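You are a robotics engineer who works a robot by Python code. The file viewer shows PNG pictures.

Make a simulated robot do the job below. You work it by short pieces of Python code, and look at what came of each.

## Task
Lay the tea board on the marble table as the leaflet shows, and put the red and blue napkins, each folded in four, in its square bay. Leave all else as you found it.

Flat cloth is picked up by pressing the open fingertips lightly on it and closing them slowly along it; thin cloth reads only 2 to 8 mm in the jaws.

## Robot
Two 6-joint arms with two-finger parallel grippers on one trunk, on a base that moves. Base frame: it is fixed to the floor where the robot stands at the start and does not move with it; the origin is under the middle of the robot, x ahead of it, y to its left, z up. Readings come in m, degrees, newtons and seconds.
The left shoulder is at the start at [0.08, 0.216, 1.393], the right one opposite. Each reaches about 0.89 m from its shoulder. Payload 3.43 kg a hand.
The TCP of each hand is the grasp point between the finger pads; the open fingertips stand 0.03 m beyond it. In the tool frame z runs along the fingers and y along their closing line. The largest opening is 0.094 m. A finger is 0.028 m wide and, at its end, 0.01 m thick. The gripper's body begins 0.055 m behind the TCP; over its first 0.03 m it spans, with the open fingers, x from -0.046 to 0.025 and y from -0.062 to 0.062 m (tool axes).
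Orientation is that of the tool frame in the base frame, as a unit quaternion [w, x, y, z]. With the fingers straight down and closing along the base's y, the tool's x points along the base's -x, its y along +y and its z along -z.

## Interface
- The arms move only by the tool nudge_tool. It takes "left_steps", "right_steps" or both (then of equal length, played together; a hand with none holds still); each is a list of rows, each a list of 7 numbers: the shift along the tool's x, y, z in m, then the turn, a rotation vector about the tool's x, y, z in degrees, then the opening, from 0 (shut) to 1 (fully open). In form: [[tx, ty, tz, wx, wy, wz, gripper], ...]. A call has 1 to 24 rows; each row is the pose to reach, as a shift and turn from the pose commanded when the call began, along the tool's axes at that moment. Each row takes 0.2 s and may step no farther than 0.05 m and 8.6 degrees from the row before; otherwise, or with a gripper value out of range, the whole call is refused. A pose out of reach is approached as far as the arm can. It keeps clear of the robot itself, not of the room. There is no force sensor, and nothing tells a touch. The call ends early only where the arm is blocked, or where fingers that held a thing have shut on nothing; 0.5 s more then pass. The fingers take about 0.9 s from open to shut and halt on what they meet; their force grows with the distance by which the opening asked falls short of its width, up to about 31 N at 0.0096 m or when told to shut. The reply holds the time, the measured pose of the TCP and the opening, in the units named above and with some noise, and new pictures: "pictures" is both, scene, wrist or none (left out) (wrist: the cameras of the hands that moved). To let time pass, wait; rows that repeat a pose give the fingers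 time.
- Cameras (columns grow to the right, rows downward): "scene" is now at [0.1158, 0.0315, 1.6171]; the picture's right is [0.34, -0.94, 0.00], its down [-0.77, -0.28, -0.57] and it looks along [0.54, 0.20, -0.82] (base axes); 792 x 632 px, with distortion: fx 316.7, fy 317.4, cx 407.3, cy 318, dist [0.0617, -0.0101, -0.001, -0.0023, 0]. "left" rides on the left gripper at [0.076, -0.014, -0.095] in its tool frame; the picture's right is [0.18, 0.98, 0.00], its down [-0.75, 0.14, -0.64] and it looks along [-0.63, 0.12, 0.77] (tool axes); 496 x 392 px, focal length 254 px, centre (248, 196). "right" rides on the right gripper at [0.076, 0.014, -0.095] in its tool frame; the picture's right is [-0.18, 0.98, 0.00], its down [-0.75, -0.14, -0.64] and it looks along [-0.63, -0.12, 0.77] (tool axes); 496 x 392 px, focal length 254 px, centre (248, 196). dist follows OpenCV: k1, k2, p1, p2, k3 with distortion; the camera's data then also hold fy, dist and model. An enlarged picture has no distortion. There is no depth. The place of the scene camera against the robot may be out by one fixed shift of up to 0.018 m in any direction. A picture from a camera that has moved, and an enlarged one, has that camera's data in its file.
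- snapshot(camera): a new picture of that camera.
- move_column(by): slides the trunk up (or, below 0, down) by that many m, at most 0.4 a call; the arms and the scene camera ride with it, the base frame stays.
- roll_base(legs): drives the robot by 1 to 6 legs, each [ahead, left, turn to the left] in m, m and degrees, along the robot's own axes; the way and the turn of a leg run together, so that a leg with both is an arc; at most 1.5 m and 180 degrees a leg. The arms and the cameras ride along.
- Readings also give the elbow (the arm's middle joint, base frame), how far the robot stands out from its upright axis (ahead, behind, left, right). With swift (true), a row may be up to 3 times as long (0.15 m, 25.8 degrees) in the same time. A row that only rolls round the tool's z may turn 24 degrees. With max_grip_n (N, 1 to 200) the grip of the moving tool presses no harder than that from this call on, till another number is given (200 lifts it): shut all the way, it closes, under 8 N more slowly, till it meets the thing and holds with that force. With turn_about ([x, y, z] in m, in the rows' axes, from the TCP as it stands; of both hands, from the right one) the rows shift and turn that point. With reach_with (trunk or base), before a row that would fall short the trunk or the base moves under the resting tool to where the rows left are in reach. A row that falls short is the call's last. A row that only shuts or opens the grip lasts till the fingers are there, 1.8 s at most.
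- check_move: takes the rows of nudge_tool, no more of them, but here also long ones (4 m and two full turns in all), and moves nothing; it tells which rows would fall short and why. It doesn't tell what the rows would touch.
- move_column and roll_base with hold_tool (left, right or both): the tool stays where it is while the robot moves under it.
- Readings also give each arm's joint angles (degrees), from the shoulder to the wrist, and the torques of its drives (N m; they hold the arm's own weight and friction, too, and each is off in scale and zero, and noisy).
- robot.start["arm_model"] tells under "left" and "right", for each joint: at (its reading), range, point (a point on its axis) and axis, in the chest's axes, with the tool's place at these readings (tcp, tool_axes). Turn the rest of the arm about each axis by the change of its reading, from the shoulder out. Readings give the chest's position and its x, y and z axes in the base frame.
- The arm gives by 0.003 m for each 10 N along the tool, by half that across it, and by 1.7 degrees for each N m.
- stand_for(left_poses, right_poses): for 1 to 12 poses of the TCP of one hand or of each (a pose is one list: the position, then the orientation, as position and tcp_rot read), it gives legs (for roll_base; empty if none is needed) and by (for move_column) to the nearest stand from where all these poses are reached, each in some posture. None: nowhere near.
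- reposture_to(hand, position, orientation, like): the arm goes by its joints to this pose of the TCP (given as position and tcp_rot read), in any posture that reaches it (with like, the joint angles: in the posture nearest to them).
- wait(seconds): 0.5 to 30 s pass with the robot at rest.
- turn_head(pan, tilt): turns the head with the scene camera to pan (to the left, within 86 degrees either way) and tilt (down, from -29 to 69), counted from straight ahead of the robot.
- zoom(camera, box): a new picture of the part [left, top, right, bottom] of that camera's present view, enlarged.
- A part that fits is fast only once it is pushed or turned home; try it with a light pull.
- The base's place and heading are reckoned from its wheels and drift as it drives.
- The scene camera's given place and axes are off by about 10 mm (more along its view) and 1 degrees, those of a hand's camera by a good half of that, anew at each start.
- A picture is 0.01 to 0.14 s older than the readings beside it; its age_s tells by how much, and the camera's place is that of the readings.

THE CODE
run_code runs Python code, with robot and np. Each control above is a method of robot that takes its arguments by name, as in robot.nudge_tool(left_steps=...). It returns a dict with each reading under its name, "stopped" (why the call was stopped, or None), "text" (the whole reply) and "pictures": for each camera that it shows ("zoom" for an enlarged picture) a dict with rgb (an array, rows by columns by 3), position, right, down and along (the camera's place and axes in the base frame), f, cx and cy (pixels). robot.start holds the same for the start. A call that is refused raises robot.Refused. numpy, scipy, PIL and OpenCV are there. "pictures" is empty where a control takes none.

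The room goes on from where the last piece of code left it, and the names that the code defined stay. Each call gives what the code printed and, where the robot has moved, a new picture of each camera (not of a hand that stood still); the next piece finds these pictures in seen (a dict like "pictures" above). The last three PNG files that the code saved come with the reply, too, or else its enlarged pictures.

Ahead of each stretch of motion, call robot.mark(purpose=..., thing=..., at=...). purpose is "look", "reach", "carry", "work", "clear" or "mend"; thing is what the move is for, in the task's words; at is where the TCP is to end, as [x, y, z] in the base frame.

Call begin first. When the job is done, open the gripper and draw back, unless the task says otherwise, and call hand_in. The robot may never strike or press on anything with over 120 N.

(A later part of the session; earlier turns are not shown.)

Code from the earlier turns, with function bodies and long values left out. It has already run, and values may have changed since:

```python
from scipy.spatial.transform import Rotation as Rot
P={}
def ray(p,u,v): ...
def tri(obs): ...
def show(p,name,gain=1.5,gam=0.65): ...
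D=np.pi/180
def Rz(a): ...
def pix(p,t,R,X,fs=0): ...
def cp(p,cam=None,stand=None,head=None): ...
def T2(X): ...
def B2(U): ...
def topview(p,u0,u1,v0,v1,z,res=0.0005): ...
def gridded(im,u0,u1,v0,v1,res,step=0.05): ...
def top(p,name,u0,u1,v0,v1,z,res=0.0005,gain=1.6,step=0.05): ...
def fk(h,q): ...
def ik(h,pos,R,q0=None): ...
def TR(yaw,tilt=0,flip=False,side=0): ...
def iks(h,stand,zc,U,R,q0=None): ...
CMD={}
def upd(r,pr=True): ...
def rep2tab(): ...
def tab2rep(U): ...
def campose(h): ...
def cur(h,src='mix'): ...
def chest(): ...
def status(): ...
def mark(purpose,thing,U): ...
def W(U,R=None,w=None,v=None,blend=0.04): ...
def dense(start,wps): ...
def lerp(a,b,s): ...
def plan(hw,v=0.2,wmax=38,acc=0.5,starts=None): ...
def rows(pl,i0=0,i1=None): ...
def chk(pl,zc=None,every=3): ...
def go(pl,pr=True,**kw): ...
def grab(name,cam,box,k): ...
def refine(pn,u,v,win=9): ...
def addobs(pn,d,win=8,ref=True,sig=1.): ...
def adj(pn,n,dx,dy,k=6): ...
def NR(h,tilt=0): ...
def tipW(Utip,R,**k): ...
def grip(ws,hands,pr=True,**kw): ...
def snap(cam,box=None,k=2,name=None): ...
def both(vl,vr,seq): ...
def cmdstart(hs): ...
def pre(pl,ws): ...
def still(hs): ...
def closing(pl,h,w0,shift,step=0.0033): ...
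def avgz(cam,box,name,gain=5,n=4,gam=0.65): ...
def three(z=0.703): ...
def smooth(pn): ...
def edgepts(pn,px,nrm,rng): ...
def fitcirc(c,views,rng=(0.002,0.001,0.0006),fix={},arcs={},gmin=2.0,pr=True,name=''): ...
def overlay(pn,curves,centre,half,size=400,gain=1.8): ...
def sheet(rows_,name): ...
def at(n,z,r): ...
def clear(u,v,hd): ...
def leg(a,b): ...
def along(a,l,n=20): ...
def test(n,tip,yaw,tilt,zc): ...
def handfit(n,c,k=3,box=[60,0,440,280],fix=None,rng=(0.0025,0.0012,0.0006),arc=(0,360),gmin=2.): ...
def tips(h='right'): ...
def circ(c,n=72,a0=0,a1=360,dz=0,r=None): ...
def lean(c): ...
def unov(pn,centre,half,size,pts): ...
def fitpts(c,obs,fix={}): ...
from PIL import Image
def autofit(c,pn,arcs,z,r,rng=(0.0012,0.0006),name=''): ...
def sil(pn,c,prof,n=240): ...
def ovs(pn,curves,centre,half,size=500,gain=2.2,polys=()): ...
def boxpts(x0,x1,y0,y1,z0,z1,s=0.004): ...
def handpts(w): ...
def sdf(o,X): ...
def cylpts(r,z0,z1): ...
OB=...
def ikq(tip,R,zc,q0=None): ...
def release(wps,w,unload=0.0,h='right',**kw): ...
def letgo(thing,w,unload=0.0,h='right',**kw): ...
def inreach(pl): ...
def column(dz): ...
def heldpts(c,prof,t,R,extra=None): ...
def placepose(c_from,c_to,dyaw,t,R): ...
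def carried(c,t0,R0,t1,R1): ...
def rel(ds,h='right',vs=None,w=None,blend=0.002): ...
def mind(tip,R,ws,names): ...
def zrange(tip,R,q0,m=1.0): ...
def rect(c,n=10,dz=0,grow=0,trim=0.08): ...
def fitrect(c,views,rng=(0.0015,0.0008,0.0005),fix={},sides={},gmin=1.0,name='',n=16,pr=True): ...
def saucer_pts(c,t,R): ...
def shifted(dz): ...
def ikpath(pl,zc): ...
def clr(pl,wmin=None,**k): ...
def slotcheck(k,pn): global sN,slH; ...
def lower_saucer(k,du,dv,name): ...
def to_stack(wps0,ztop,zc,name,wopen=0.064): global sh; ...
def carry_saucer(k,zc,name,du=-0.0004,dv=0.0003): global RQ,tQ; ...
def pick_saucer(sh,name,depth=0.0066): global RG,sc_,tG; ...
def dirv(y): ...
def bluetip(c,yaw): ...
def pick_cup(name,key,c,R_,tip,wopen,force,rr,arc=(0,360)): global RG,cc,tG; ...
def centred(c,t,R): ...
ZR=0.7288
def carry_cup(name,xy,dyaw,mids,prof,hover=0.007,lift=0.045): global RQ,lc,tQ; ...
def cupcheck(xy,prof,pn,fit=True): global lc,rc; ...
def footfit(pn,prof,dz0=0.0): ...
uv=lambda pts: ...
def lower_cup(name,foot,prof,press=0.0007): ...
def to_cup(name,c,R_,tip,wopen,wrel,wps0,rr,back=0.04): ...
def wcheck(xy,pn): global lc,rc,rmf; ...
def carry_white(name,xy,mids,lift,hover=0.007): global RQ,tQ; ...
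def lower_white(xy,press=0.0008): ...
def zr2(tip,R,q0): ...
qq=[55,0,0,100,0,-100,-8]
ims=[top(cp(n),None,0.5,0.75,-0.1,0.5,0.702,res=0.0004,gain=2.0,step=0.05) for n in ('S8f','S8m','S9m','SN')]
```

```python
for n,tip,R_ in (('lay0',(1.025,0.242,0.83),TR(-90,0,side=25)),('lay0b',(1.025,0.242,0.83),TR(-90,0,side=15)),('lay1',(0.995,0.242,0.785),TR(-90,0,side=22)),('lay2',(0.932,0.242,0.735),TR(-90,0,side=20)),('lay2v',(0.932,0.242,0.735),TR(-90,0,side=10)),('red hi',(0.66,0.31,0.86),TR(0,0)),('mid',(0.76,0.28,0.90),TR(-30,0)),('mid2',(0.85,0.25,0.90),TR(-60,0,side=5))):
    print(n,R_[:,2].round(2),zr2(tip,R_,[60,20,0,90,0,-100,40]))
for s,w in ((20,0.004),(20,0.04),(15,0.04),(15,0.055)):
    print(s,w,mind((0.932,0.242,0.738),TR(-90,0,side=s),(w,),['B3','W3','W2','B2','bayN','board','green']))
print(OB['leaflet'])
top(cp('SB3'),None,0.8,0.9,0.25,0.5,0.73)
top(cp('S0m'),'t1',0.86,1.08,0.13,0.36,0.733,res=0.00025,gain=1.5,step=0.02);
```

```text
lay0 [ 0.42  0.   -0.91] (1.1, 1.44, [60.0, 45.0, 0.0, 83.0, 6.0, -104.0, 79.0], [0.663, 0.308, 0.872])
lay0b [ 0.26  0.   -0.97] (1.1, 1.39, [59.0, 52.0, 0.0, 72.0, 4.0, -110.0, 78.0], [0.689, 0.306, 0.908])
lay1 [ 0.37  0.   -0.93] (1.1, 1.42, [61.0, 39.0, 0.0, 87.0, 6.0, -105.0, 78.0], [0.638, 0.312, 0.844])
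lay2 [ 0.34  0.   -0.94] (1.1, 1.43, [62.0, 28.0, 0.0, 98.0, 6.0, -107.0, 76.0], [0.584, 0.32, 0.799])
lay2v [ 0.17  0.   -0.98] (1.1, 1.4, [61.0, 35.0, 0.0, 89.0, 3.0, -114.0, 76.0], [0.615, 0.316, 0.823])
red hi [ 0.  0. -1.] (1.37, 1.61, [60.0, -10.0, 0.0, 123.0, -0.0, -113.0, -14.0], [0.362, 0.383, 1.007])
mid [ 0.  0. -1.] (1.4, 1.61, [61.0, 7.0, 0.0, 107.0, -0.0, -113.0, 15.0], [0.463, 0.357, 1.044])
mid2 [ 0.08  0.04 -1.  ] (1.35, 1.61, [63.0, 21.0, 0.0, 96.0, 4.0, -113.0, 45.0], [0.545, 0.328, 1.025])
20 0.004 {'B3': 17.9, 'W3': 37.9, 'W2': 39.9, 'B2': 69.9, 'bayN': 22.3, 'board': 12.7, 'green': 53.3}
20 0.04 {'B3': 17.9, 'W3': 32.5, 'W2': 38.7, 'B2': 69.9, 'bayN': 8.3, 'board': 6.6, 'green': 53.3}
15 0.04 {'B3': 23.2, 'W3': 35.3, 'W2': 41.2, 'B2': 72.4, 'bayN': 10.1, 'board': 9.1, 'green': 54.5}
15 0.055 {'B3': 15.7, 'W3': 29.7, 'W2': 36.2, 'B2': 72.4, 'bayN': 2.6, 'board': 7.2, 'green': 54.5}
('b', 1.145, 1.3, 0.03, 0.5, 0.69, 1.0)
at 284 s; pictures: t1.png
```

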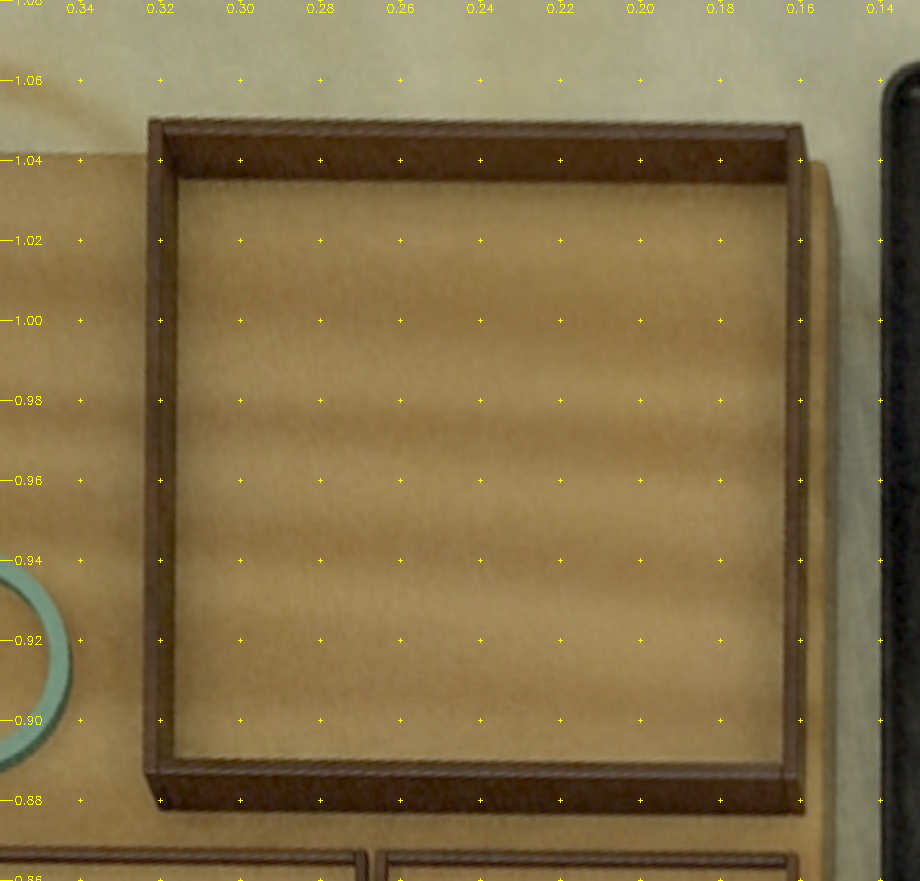

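```python
letgo('white cup',0.055)
t,Rm=cur('right'); dzc=1.40-chest()[0][2]
print(mind(tips()+[0,0,0.02],Rm,(0.055,),['B3','W3']))
mark('clear','white cup',t+[0,0,dzc]); column(dzc)
grab('SA','scene',[480,300,660,450],5)
Rn=TR(0,0); cred=np.array([0.638,0.341,0.702])
pl=plan({'right':[tipW(cred+[0.01,-0.005,0.075],Rn,w=0.055,v=0.23,blend=0.03),tipW(cred+[0,0,0.03],Rn,w=0.055,v=0.12)]}); clr(pl); ikpath(pl,1.40)
print(inreach(pl)); show(P['SA'],'sa',gain=2.2)
```

```text
{'B3': 27.7, 'W3': 7.6}
  clear: []
  ik: worst e 0.0 J6 -96.0 J4 min 81.0 elbow z 1.036 J1 54.0 63.0 J7 -9.0 70.0 16 rows
right hand would fall short: row 13, 14, 15, 16 (row 13: the arm would meet the robot's body; short by 0.004 m and 1.0 degrees; the last pose is in reach with the trunk moved by 0.05 m; with reach_with the robot looks for a place from which the rows are in reach)
False
at 287 s; pictures: scene, right, left, sa.png
```

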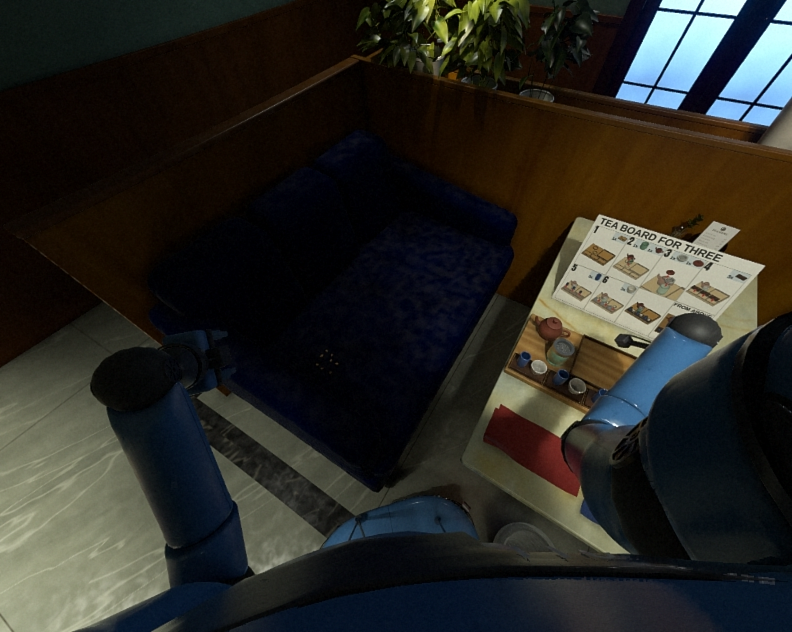

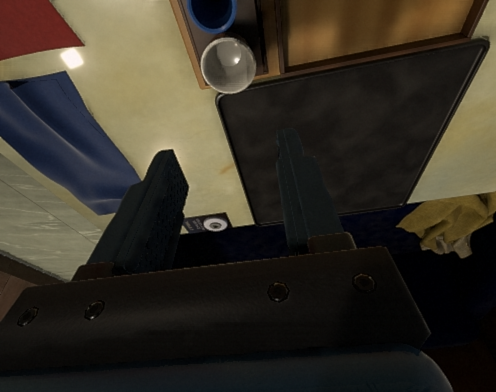

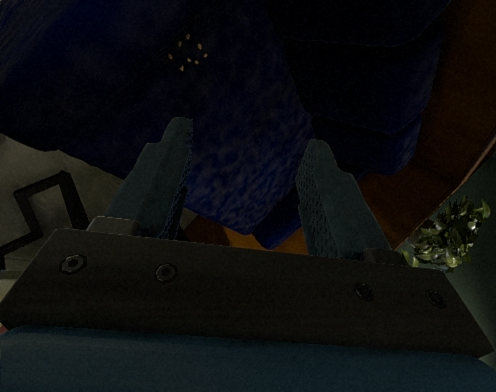

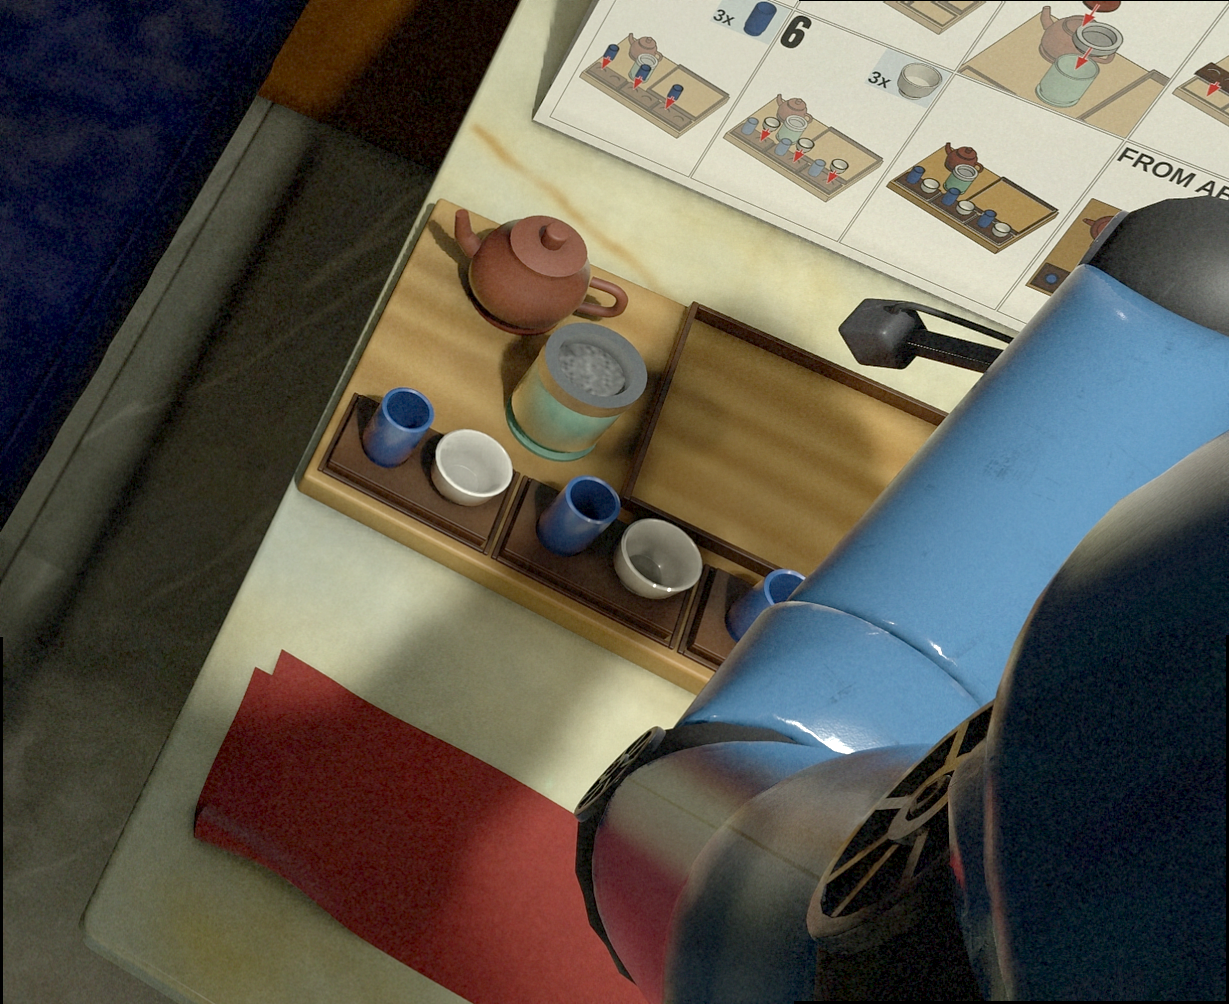

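```python
def probe(tip,R_,dz=0):
    t,R0=cur('right'); T=np.array(tip)-0.03*R_[:,2]-[0,0,dz]
    row=[float(x) for x in np.r_[R0.T@(T-t),Rot.from_matrix(R0.T@R_).as_rotvec()/D,0.58]]
    tx=robot.check_move(right_steps=[row])['text']
    return 'ok' if 'every row is in reach' in tx else tx[tx.find('(')+8:tx.find('(')+75]
for u in (0.638,0.645,0.652):
    for z in (0.65,0.70,0.73,0.78,0.84):
        print(u,z,probe((u,0.341,z),Rn))
print('blue',[probe((0.606,0.075,z),Rn) for z in (0.70,0.78,0.86)])
grab('HN2','right',[0,0,250,260],3)
top(cp('HN2'),'t1',0.5,0.75,-0.1,0.3,0.703,res=0.0004,gain=2.5,step=0.05);
```

```text
0.638 0.65 ok
0.638 0.7 the arm would meet the robot's body; short by 0.012 m and 4.0 degre
0.638 0.73 the arm would meet the robot's body; short by 0.026 m and 8.0 degre
0.638 0.78 the arm would meet the robot's body; short by 0.031 m and 10.0 degr
0.638 0.84 the arm would meet the robot's body; short by 0.027 m and 9.0 degre
0.645 0.65 ok
0.645 0.7 ok
0.645 0.73 the arm would meet the robot's body; short by 0.014 m and 4.0 degre
0.645 0.78 the arm would meet the robot's body; short by 0.022 m and 8.0 degre
0.645 0.84 the arm would meet the robot's body; short by 0.018 m and 7.0 degre
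0.652 0.65 ok
0.652 0.7 ok
0.652 0.73 ok
0.652 0.78 the arm would meet the robot's body; short by 0.012 m and 4.0 degre
0.652 0.84 the arm would meet the robot's body; short by 0.008 m and 3.0 degre
blue ['ok', 'ok', 'ok']
at 287 s; pictures: scene, t1.png
```

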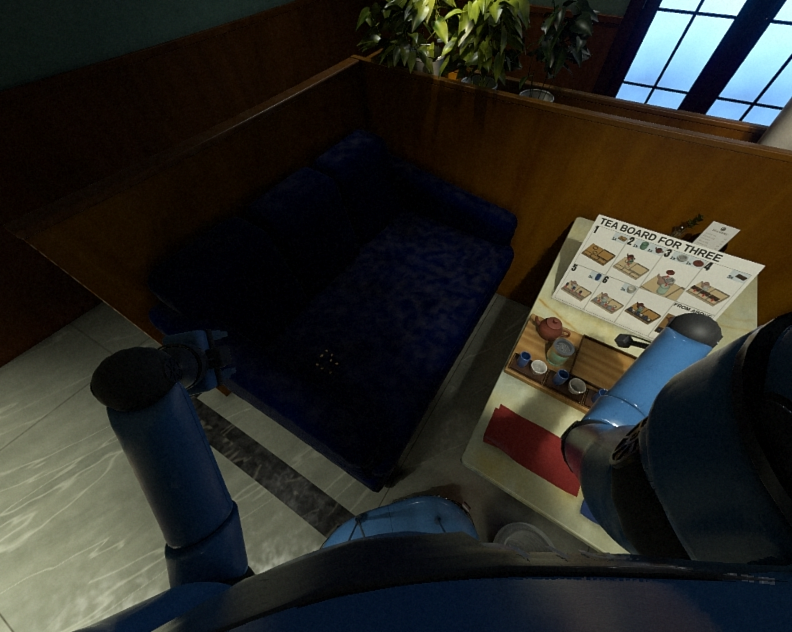

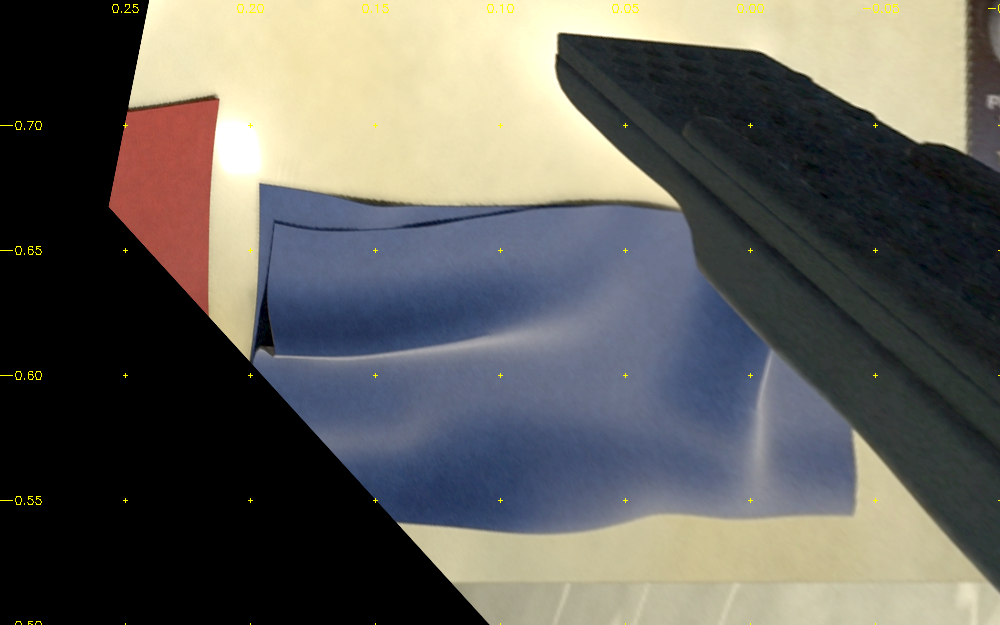

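```python
pl=plan({'right':[tipW([0.685,0.333,0.775],Rn,w=0.055,v=0.23,blend=0.03),tipW([0.654,0.341,0.726],Rn,w=0.055,v=0.12)]}); clr(pl)
if inreach(pl):
    mark('reach','red napkin',[0.645,0.341,0.732]); r=go(pl)
    grab('HR','right',[0,0,496,280],3); show(P['HR'],'hr',gain=2.5)
    top(cp('HR'),'t1',0.54,0.76,0.18,0.5,0.7025,res=0.0003,gain=2.5,step=0.02)
    print(cur('right','cam')[0],cur('right')[0])
```

```text
clear: []
t 290.4 chest [0.1765 0.4689 1.4004] 46.13
  left [0.3397 0.9719 1.0868] read-cam [ 0.9 -0.8 -0.9] z [ 0.421  0.428 -0.8  ] y [0.557 0.574 0.6  ] w 0.0605 q [3.3, -0.5, 0.0, 138.7, 2.5, -101.4, -92.6] tq [1.19, 7.69, 0.78, 7.49, 0.08, 0.89, 0.06]
  right [0.6532 0.3419 0.7565] read-cam [ 0.1 -0.1  1.1] z [ 0.005  0.002 -1.   ] y [0.002 1.    0.002] w 0.0551 q [53.8, -12.6, 0.0, 95.5, 0.2, -82.6, -7.6] tq [-0.41, 4.22, -0.35, 6.73, 0.03, -0.15, 0.11]
  err right [-0.8  0.9  0.5] [ 0.12 -0.31 -0.09]
[0.6532 0.3419 0.7565] [0.6532 0.3419 0.7565]
at 290 s; pictures: scene, right, hr.png, t1.png
```

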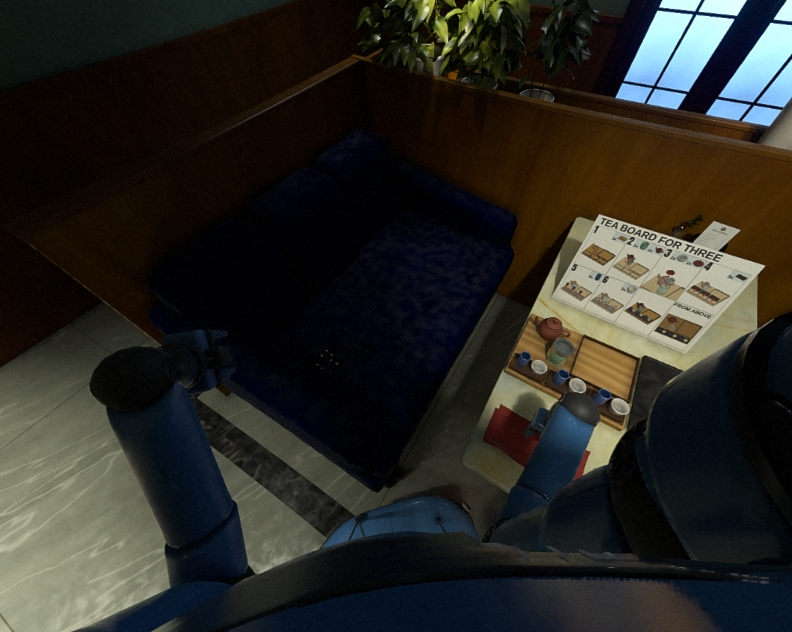

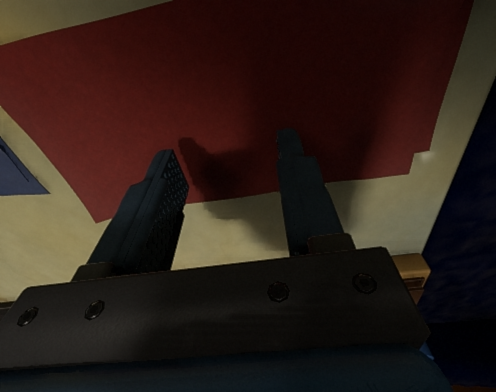

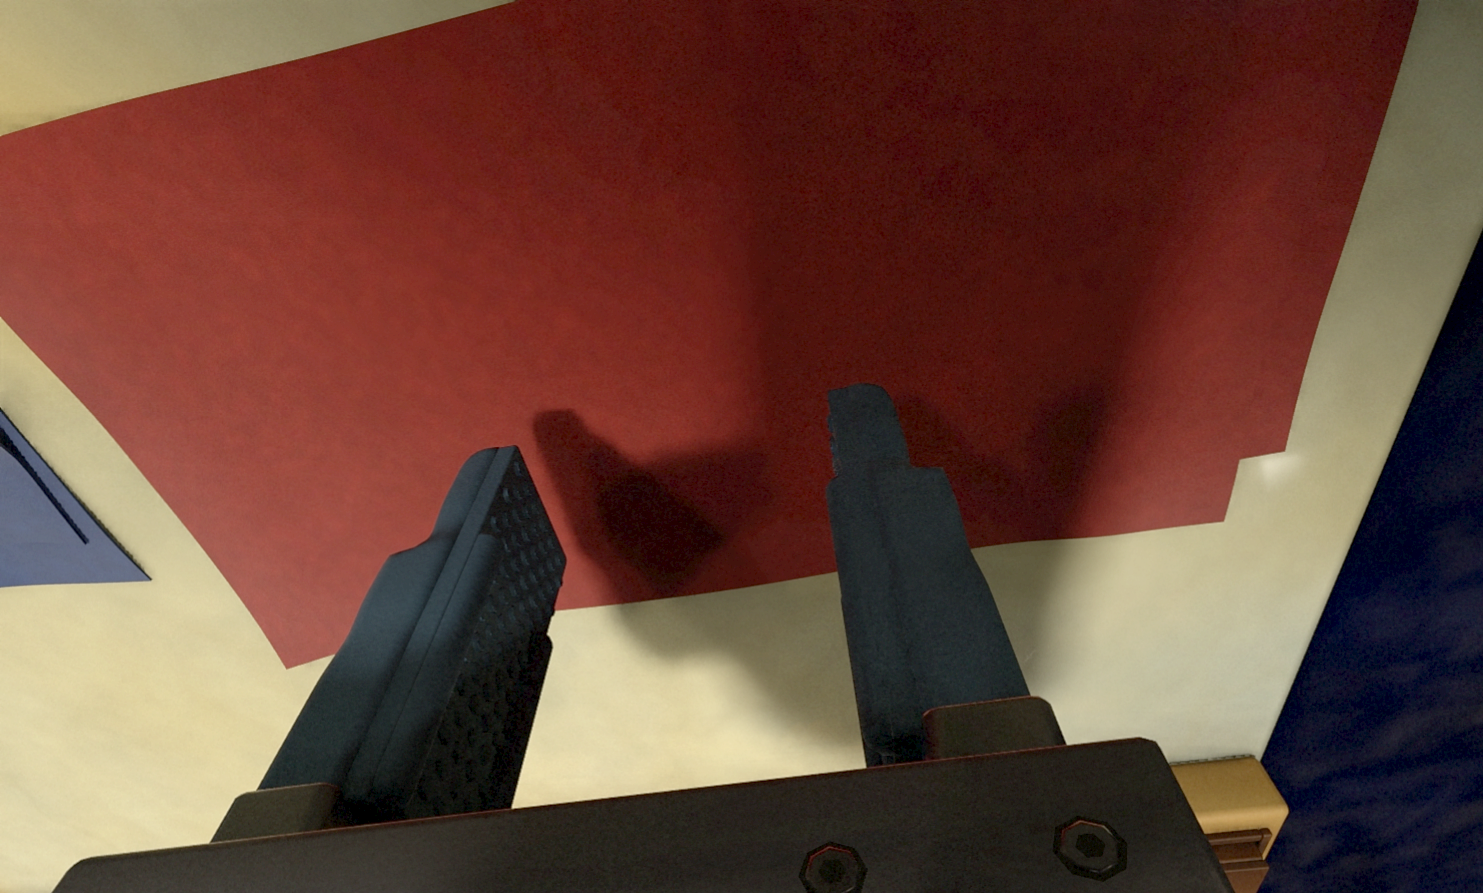

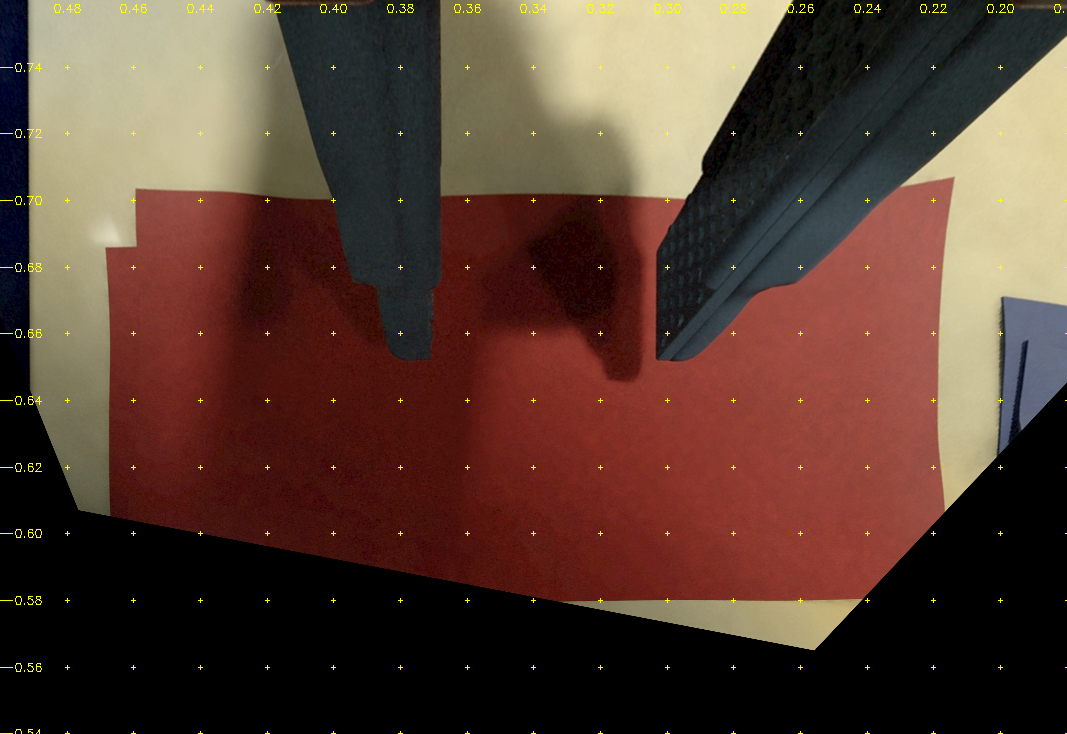

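```python
t,Rm=cur('right')
pl=plan({'right':[tipW([0.6465,0.341,0.706],Rn,w=0.055,v=0.05,blend=0.002),tipW([0.6455,0.341,0.6988],Rn,w=0.055,v=0.02)]})
if inreach(pl):
    mark('reach','red napkin',[0.6455,0.341,0.729]); r=go(pl,max_grip_n=200); print(tips())
```

```text
t 291.7 chest [0.1761 0.469  1.4005] 46.13
  left [0.3394 0.972  1.0869] read-cam [ 1.  -0.8 -0.9] z [ 0.422  0.428 -0.8  ] y [0.557 0.574 0.601] w 0.0605 q [3.3, -0.5, 0.0, 138.7, 2.5, -101.4, -92.6] tq [0.74, 6.82, 0.73, 6.98, 0.08, 1.02, 0.03]
  right [0.6458 0.3404 0.7305] read-cam [ 0.3 -0.2  1.2] z [-0.006  0.003 -1.   ] y [0.002 1.    0.003] w 0.0551 q [54.3, -12.2, 0.0, 90.2, 0.1, -78.5, -8.1] tq [-0.61, 3.94, -0.36, 5.66, 0.06, 0.04, 0.09]
  err right [ 0.3 -0.6  1.7] [ 0.19  0.35 -0.13]
[0.6456 0.3405 0.7005]
at 292 s; pictures: scene, right
```

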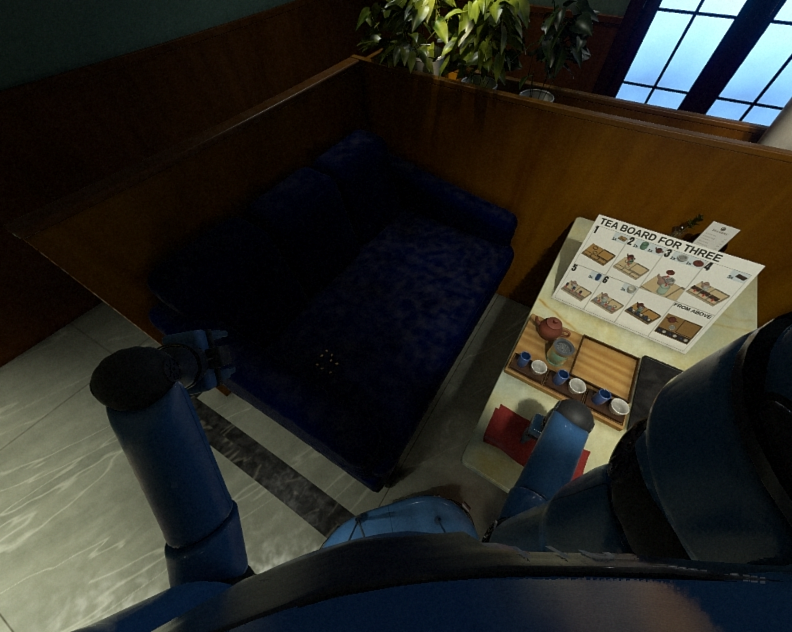

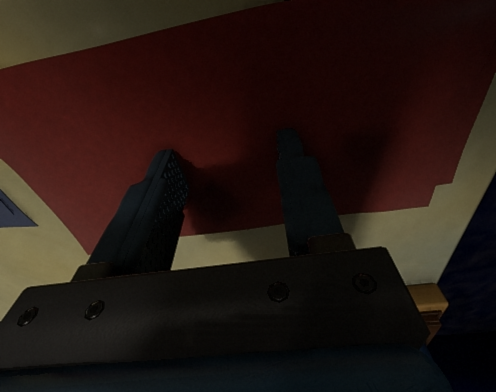

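```python
pl=still(['right']); t,R_,w=pl['path']['right'][0]; pl['path']['right']=[(t+[0,-0.0016,-0.0006],R_,0.052)]
pl=closing(pl,'right',0.052,[0.003,-0.0235,0])
print([(round(p[0][1],4),round(p[2],4)) for p in pl['path']['right']])
if inreach(pl):
    mark('work','red napkin: pinch the middle for the second fold',pl['path']['right'][-1][0]); r=go(pl); print(tips())
    grab('HR1','right',[0,0,496,280],3); show(P['HR1'],'hr',gain=3)
    avgz('scene',[470,390,620,510],'z2',gain=3,n=4)
```

```text
[(0.3394, 0.052), (0.3378, 0.0487), (0.3363, 0.0454), (0.3347, 0.0421), (0.3331, 0.0388), (0.3316, 0.0355), (0.33, 0.0322), (0.3284, 0.0289), (0.3269, 0.0256), (0.3253, 0.0223), (0.3237, 0.019), (0.3222, 0.0157), (0.3206, 0.0124), (0.319, 0.004), (0.3175, 0.0), (0.3159, 0.0)]
t 295.1 chest [0.1759 0.4693 1.4004] 46.13
  left [0.3392 0.9722 1.0865] read-cam [ 1.  -0.9 -0.7] z [ 0.422  0.427 -0.8  ] y [0.557 0.574 0.6  ] w 0.0605 q [3.3, -0.5, 0.0, 138.7, 2.5, -101.4, -92.6] tq [0.6, 7.89, 0.96, 7.64, 0.05, 0.9, 0.07]
  right [0.6489 0.3166 0.7304] read-cam [ 0.2 -0.1  1.2] z [-0.     0.003 -1.   ] y [-0.002  1.     0.003] w 0.0036 q [59.3, -11.2, 0.0, 89.3, 0.2, -78.3, -13.4] tq [0.51, 4.61, -0.37, 4.57, -0.33, 0.0, 0.05]
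  err right [0.4 0.7 2.2] [0.2  0.   0.14]
[0.6489 0.3167 0.7004]
at 295 s; pictures: scene, right, hr.png, z2.png
```

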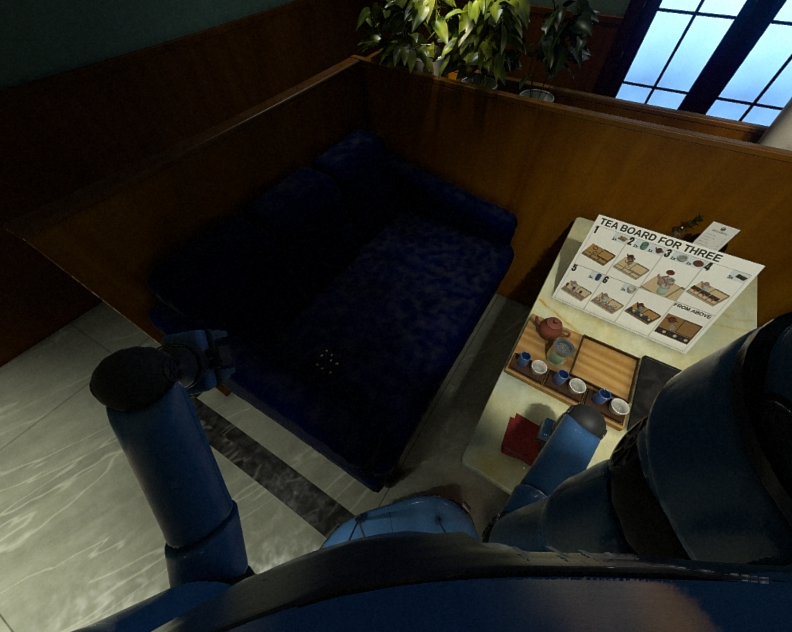

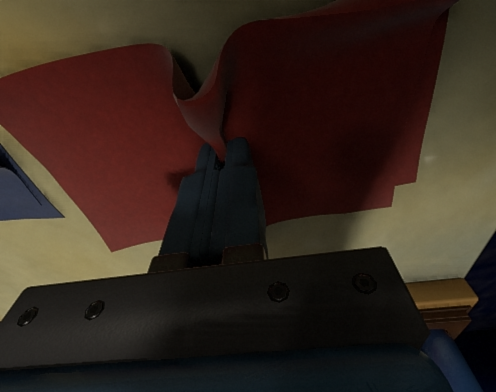

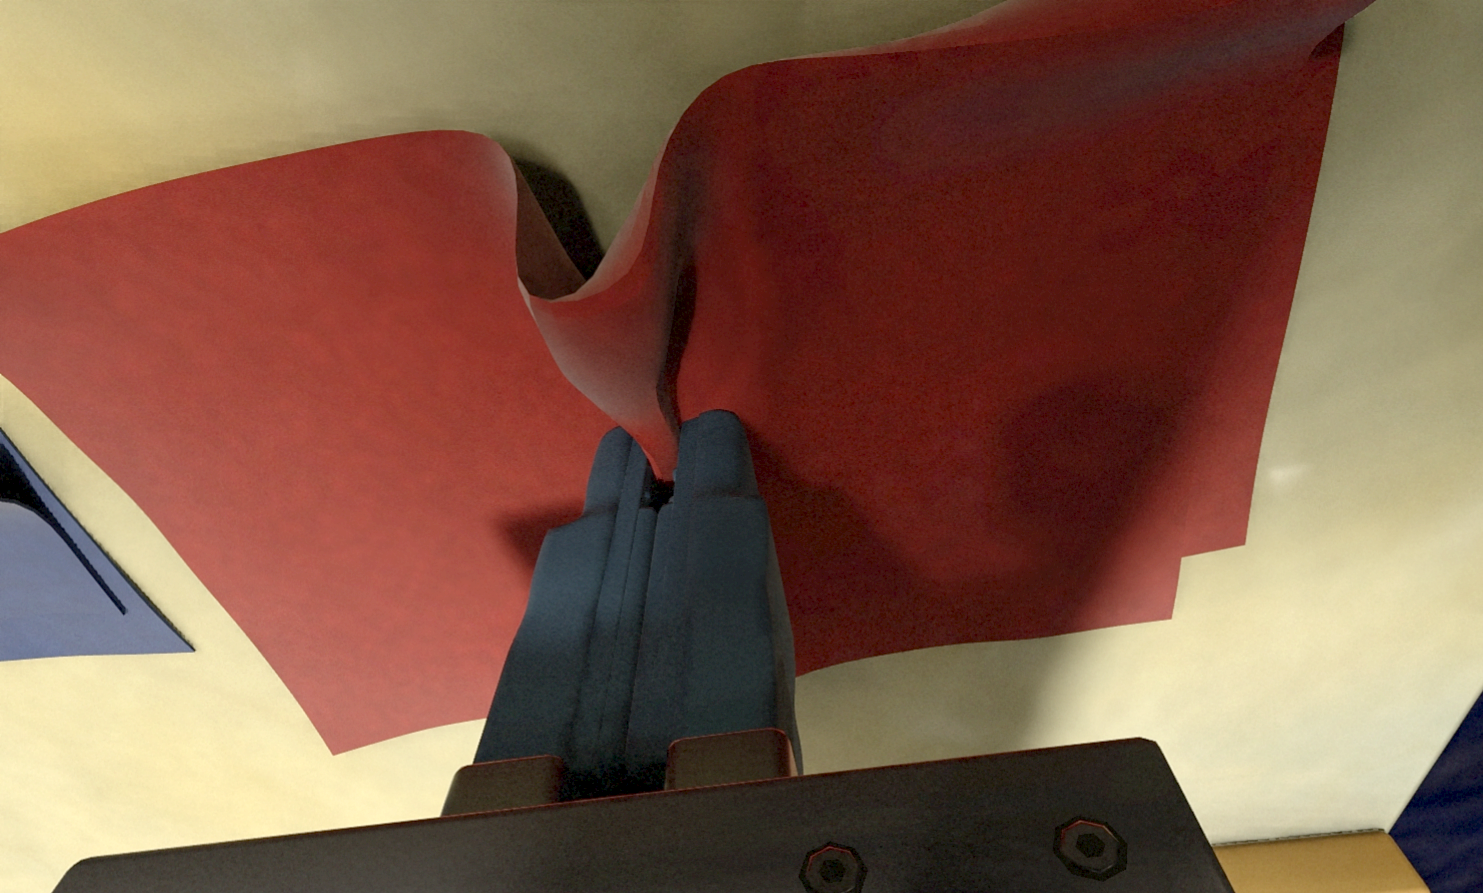

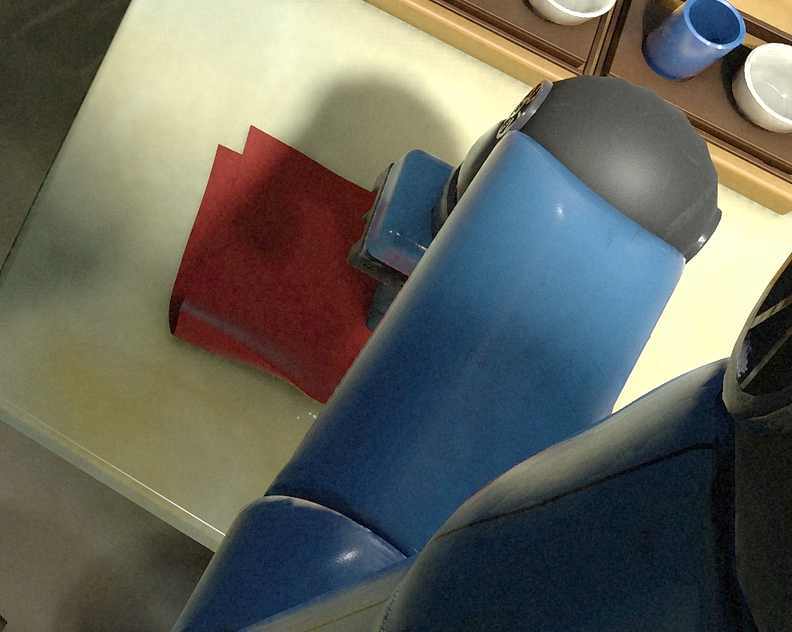

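```python
t,R_=CMD['right']
pl=plan({'right':[tipW([0.657,0.314,0.74],Rn,v=0.07,blend=0.02),tipW([0.675,0.305,0.85],Rn,v=0.1)]},starts=cmdstart(['right']))
if inreach(pl):
    mark('work','red napkin: lift so that it hangs folded in four',pl['path']['right'][-1][0]); r=go(pl); print(tips())
    grab('HR2','right',[0,0,496,280],3); show(P['HR2'],'hr',gain=3)
    avgz('scene',[480,360,630,490],'z2',gain=3,n=4)
```

```text
t 297.4 chest [0.1765 0.4689 1.4004] 46.13
  left [0.3397 0.9719 1.0866] read-cam [ 0.9 -0.8 -0.7] z [ 0.421  0.428 -0.8  ] y [0.557 0.574 0.6  ] w 0.0605 q [3.3, -0.5, 0.0, 138.7, 2.5, -101.4, -92.6] tq [0.81, 7.67, 0.83, 7.77, 0.1, 0.89, 0.08]
  right [0.6756 0.3046 0.88  ] read-cam [ 0.  -0.1  1.3] z [-0.003  0.002 -1.   ] y [-0.002  1.     0.002] w 0.0036 q [60.3, -8.6, 0.0, 114.3, 0.1, -105.8, -14.3] tq [-0.64, 6.89, -0.34, 6.48, 0.0, -0.19, 0.11]
  err right [ 0.6 -0.4  0. ] [0.09 0.18 0.1 ]
[0.6755 0.3046 0.85  ]
at 298 s; pictures: scene, right, hr.png, z2.png
```

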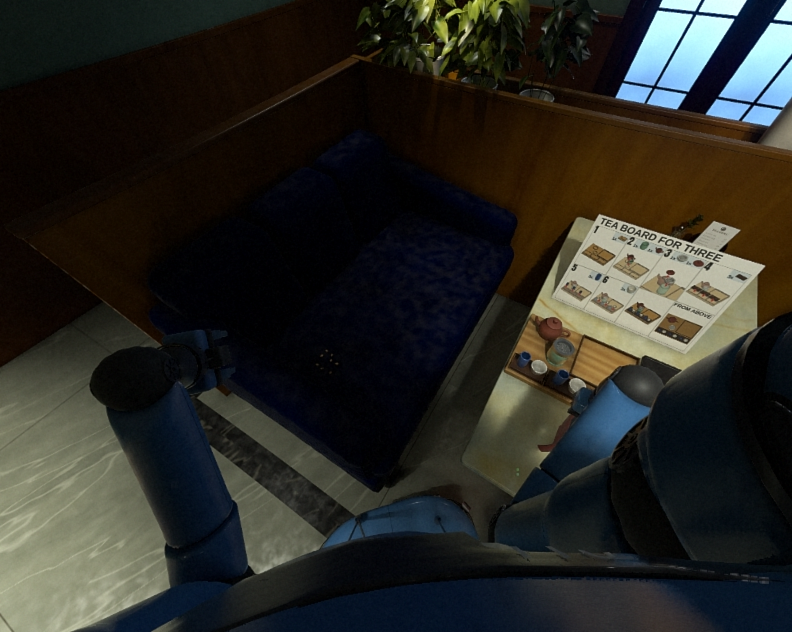

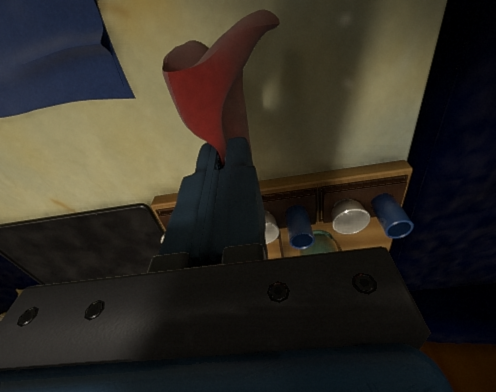

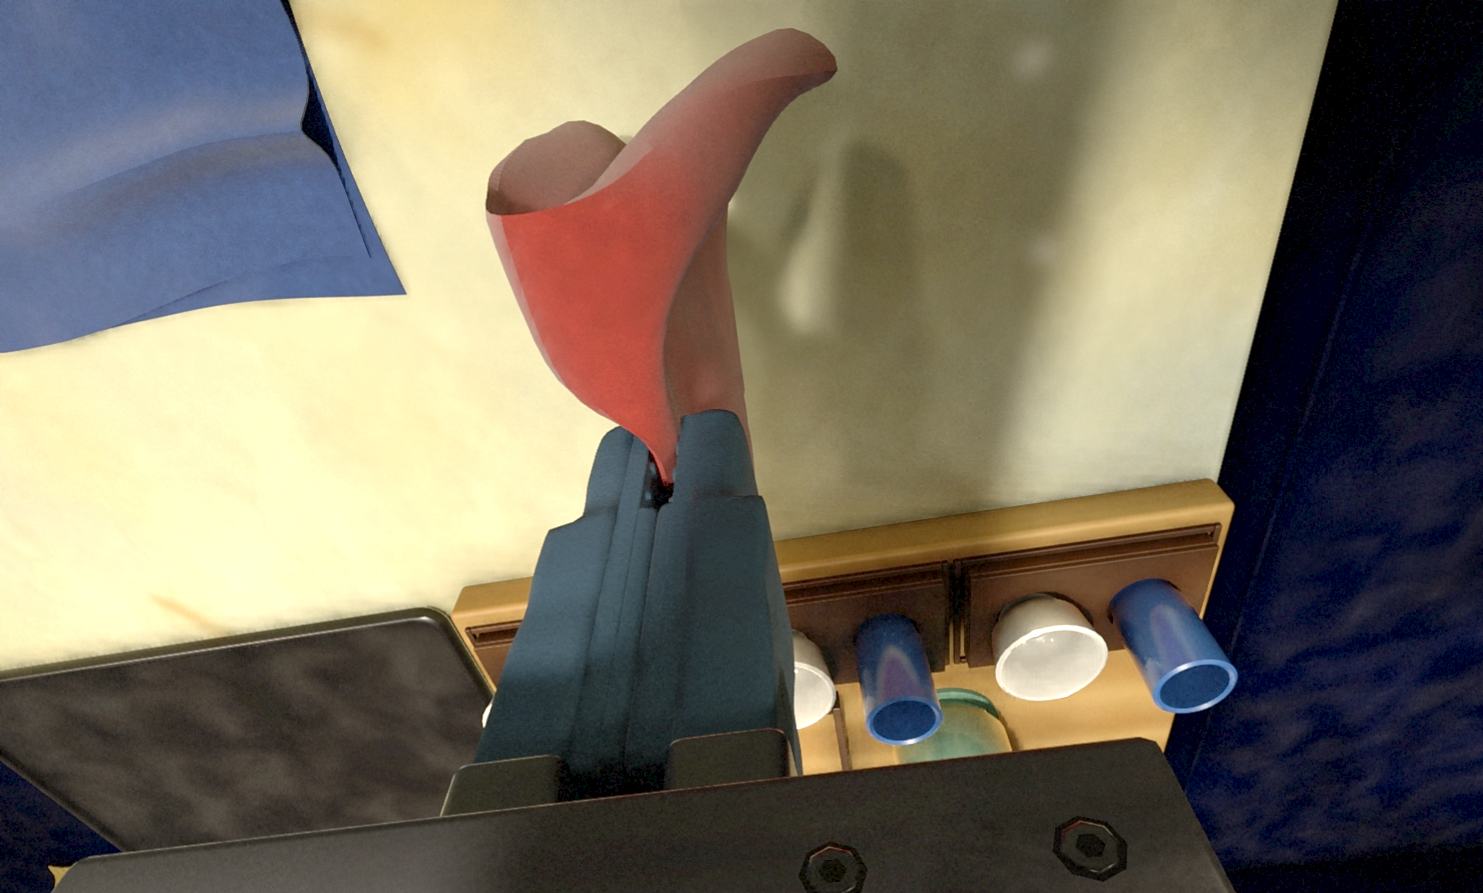

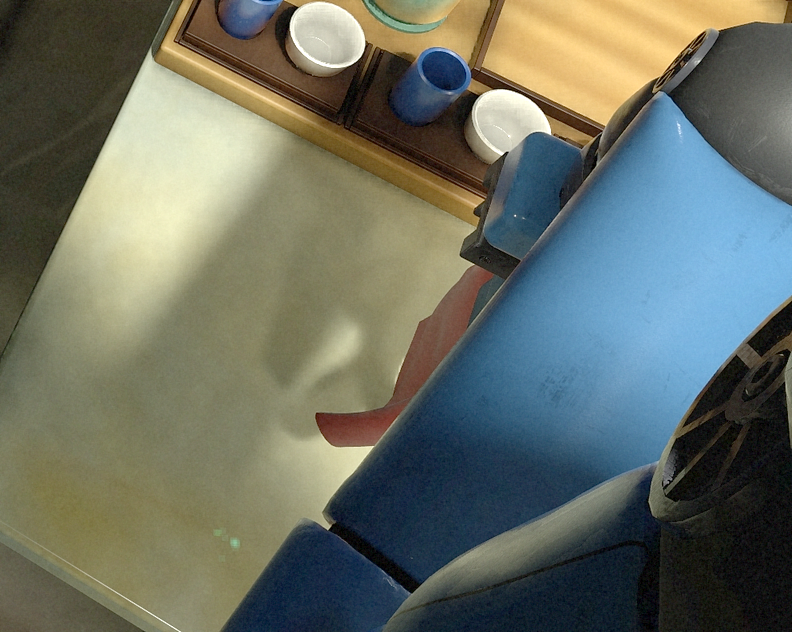

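```python
pS=cp('z2'); pH=cp('HR2')
for n,a,b in (('tip of curl',(836,66),(316,414)),('curl other',(787,29),(330,445))):
    X,e=tri([(pH,*a),(pS,*b)]); print(n,T2(X)-tips(),e)
for n,a in (('ridge near end',(490,212)),('right half low',(580,122)),('left edge',(728,205)),('left edge far',(750,470))):
    o,d=ray(pH,*a); print(n,[ (T2(o+d*(z-o[2])/d[2])-tips()).round(3) for z in (0.86,0.83,0.79,0.75)])
avgz('right',[140,0,300,127],'z1',gain=3,n=4)
avgz('scene',[525,405,590,457],'z3',gain=3,n=6)
```

```text
tip of curl [-0.0477  0.0433 -0.0835] [0.002, 0.002]
curl other [-0.0572  0.0327 -0.0848] [0.0008, 0.0008]
ridge near end [array([-0.053, -0.014,  0.01 ]), array([-0.047, -0.025, -0.02 ]), array([-0.039, -0.038, -0.06 ]), array([-0.032, -0.052, -0.1  ])]
right half low [array([-0.061,  0.001,  0.01 ]), array([-0.057, -0.005, -0.02 ]), array([-0.052, -0.013, -0.06 ]), array([-0.047, -0.021, -0.1  ])]
left edge [array([-0.048,  0.018,  0.01 ]), array([-0.041,  0.016, -0.02 ]), array([-0.031,  0.014, -0.06 ]), array([-0.022,  0.011, -0.1  ])]
left edge far [array([-0.006,  0.013,  0.01 ]), array([ 0.012,  0.01 , -0.02 ]), array([ 0.037,  0.006, -0.06 ]), array([ 0.061,  0.003, -0.1  ])]
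at 298 s; pictures: z1.png, z3.png
```

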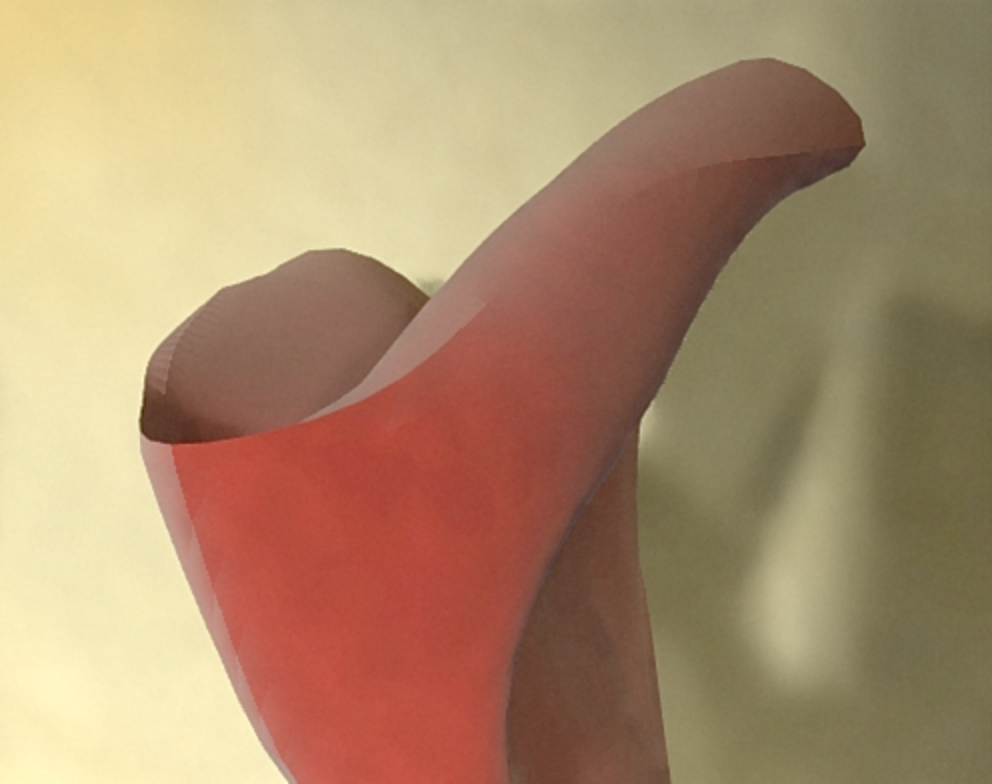

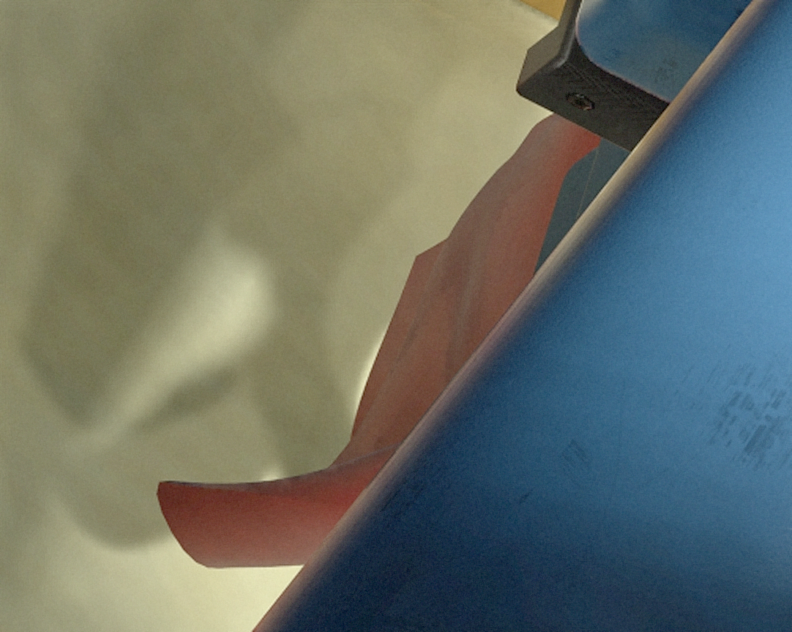

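```python
tN,RN=cur('right'); tp=tips()
HNp=(np.vstack([boxpts(-0.068,0.06,-0.02,0.02,-0.11,0,0.01),[[-0.05,0.045,-0.09]]])+tp-tN)@RN
Rlay=TR(-90,0,side=22)
pl=plan({'right':[tipW([0.74,0.275,0.905],TR(-18,0,side=0),v=0.16,blend=0.04),tipW([0.93,0.24,0.908],TR(-80,0,side=10),v=0.16,blend=0.04),tipW([1.012,0.237,0.85],Rlay,v=0.1)]},starts=cmdstart(['right']),acc=0.3)
class Hang:
    pass
def clr_hang(pl,lim=0.03):
    best={}
    for i,(t,R_,w) in enumerate(pl['path']['right']):
        tp=t+0.03*R_[:,2]; yaw=np.arctan2(-R_[1,0],-R_[0,0])
        X=np.vstack([boxpts(-0.068,0.06,-0.02,0.02,-0.11,0,0.01),[[-0.05,0.045,-0.09]]])@Rz(yaw).T+tp
        for n,o in OB.items():
            d=sdf(o,X).min()
            if d<best.get(n,(9,))[0]: best[n]=(round(d*1000,1),i) if False else (d,i)
    print('  cloth:',[(k,round(v[0]*1000),v[1]) for k,v in sorted(best.items(),key=lambda kv:kv[1][0]) if v[0]<lim])
clr(pl); clr_hang(pl); o=ikpath(pl,1.40)
if inreach(pl):
    mark('carry','red napkin into the square bay',[0.925,0.237,0.765]); r=go(pl); print(tips())
    grab('HR3','right',[0,0,496,280],3); show(P['HR3'],'hr',gain=2.5)
    avgz('scene',[540,300,690,420],'z2',gain=2.5,n=4)
```

```text
clear: []
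  cloth: [('bayR', 13, 17), ('bayF', 14, 17), ('bayL', 14, 17), ('B3', 17, 5), ('board', 19, 17), ('B2', 24, 8)]
  ik: worst e 0.0 J6 -113.0 J4 min 51.0 elbow z 1.036 J1 60.0 63.0 J7 -13.0 74.0 18 rows
t 301.9 chest [0.1767 0.4689 1.4004] 46.13
  left [0.3399 0.9719 1.0865] read-cam [ 0.9 -0.8 -0.6] z [ 0.421  0.428 -0.8  ] y [0.557 0.574 0.6  ] w 0.0605 q [3.3, -0.5, 0.0, 138.7, 2.5, -101.4, -92.6] tq [1.01, 7.46, 0.87, 7.43, 0.07, 0.93, 0.09]
  right [1.0026 0.2378 0.8759] read-cam [-0.1 -0.2  1. ] z [ 0.367  0.002 -0.93 ] y [0.93  0.006 0.367] w 0.0032 q [60.7, 36.2, 0.0, 49.2, 6.0, -64.7, 73.5] tq [-0.15, 20.45, -0.26, 7.39, 0.2, 0.26, 0.03]
  err right [ 1.9  0.8 -1.9] [-0.01  0.45  0.38]
[1.0137 0.2379 0.848 ]
at 302 s; pictures: scene, right, hr.png, z2.png
```

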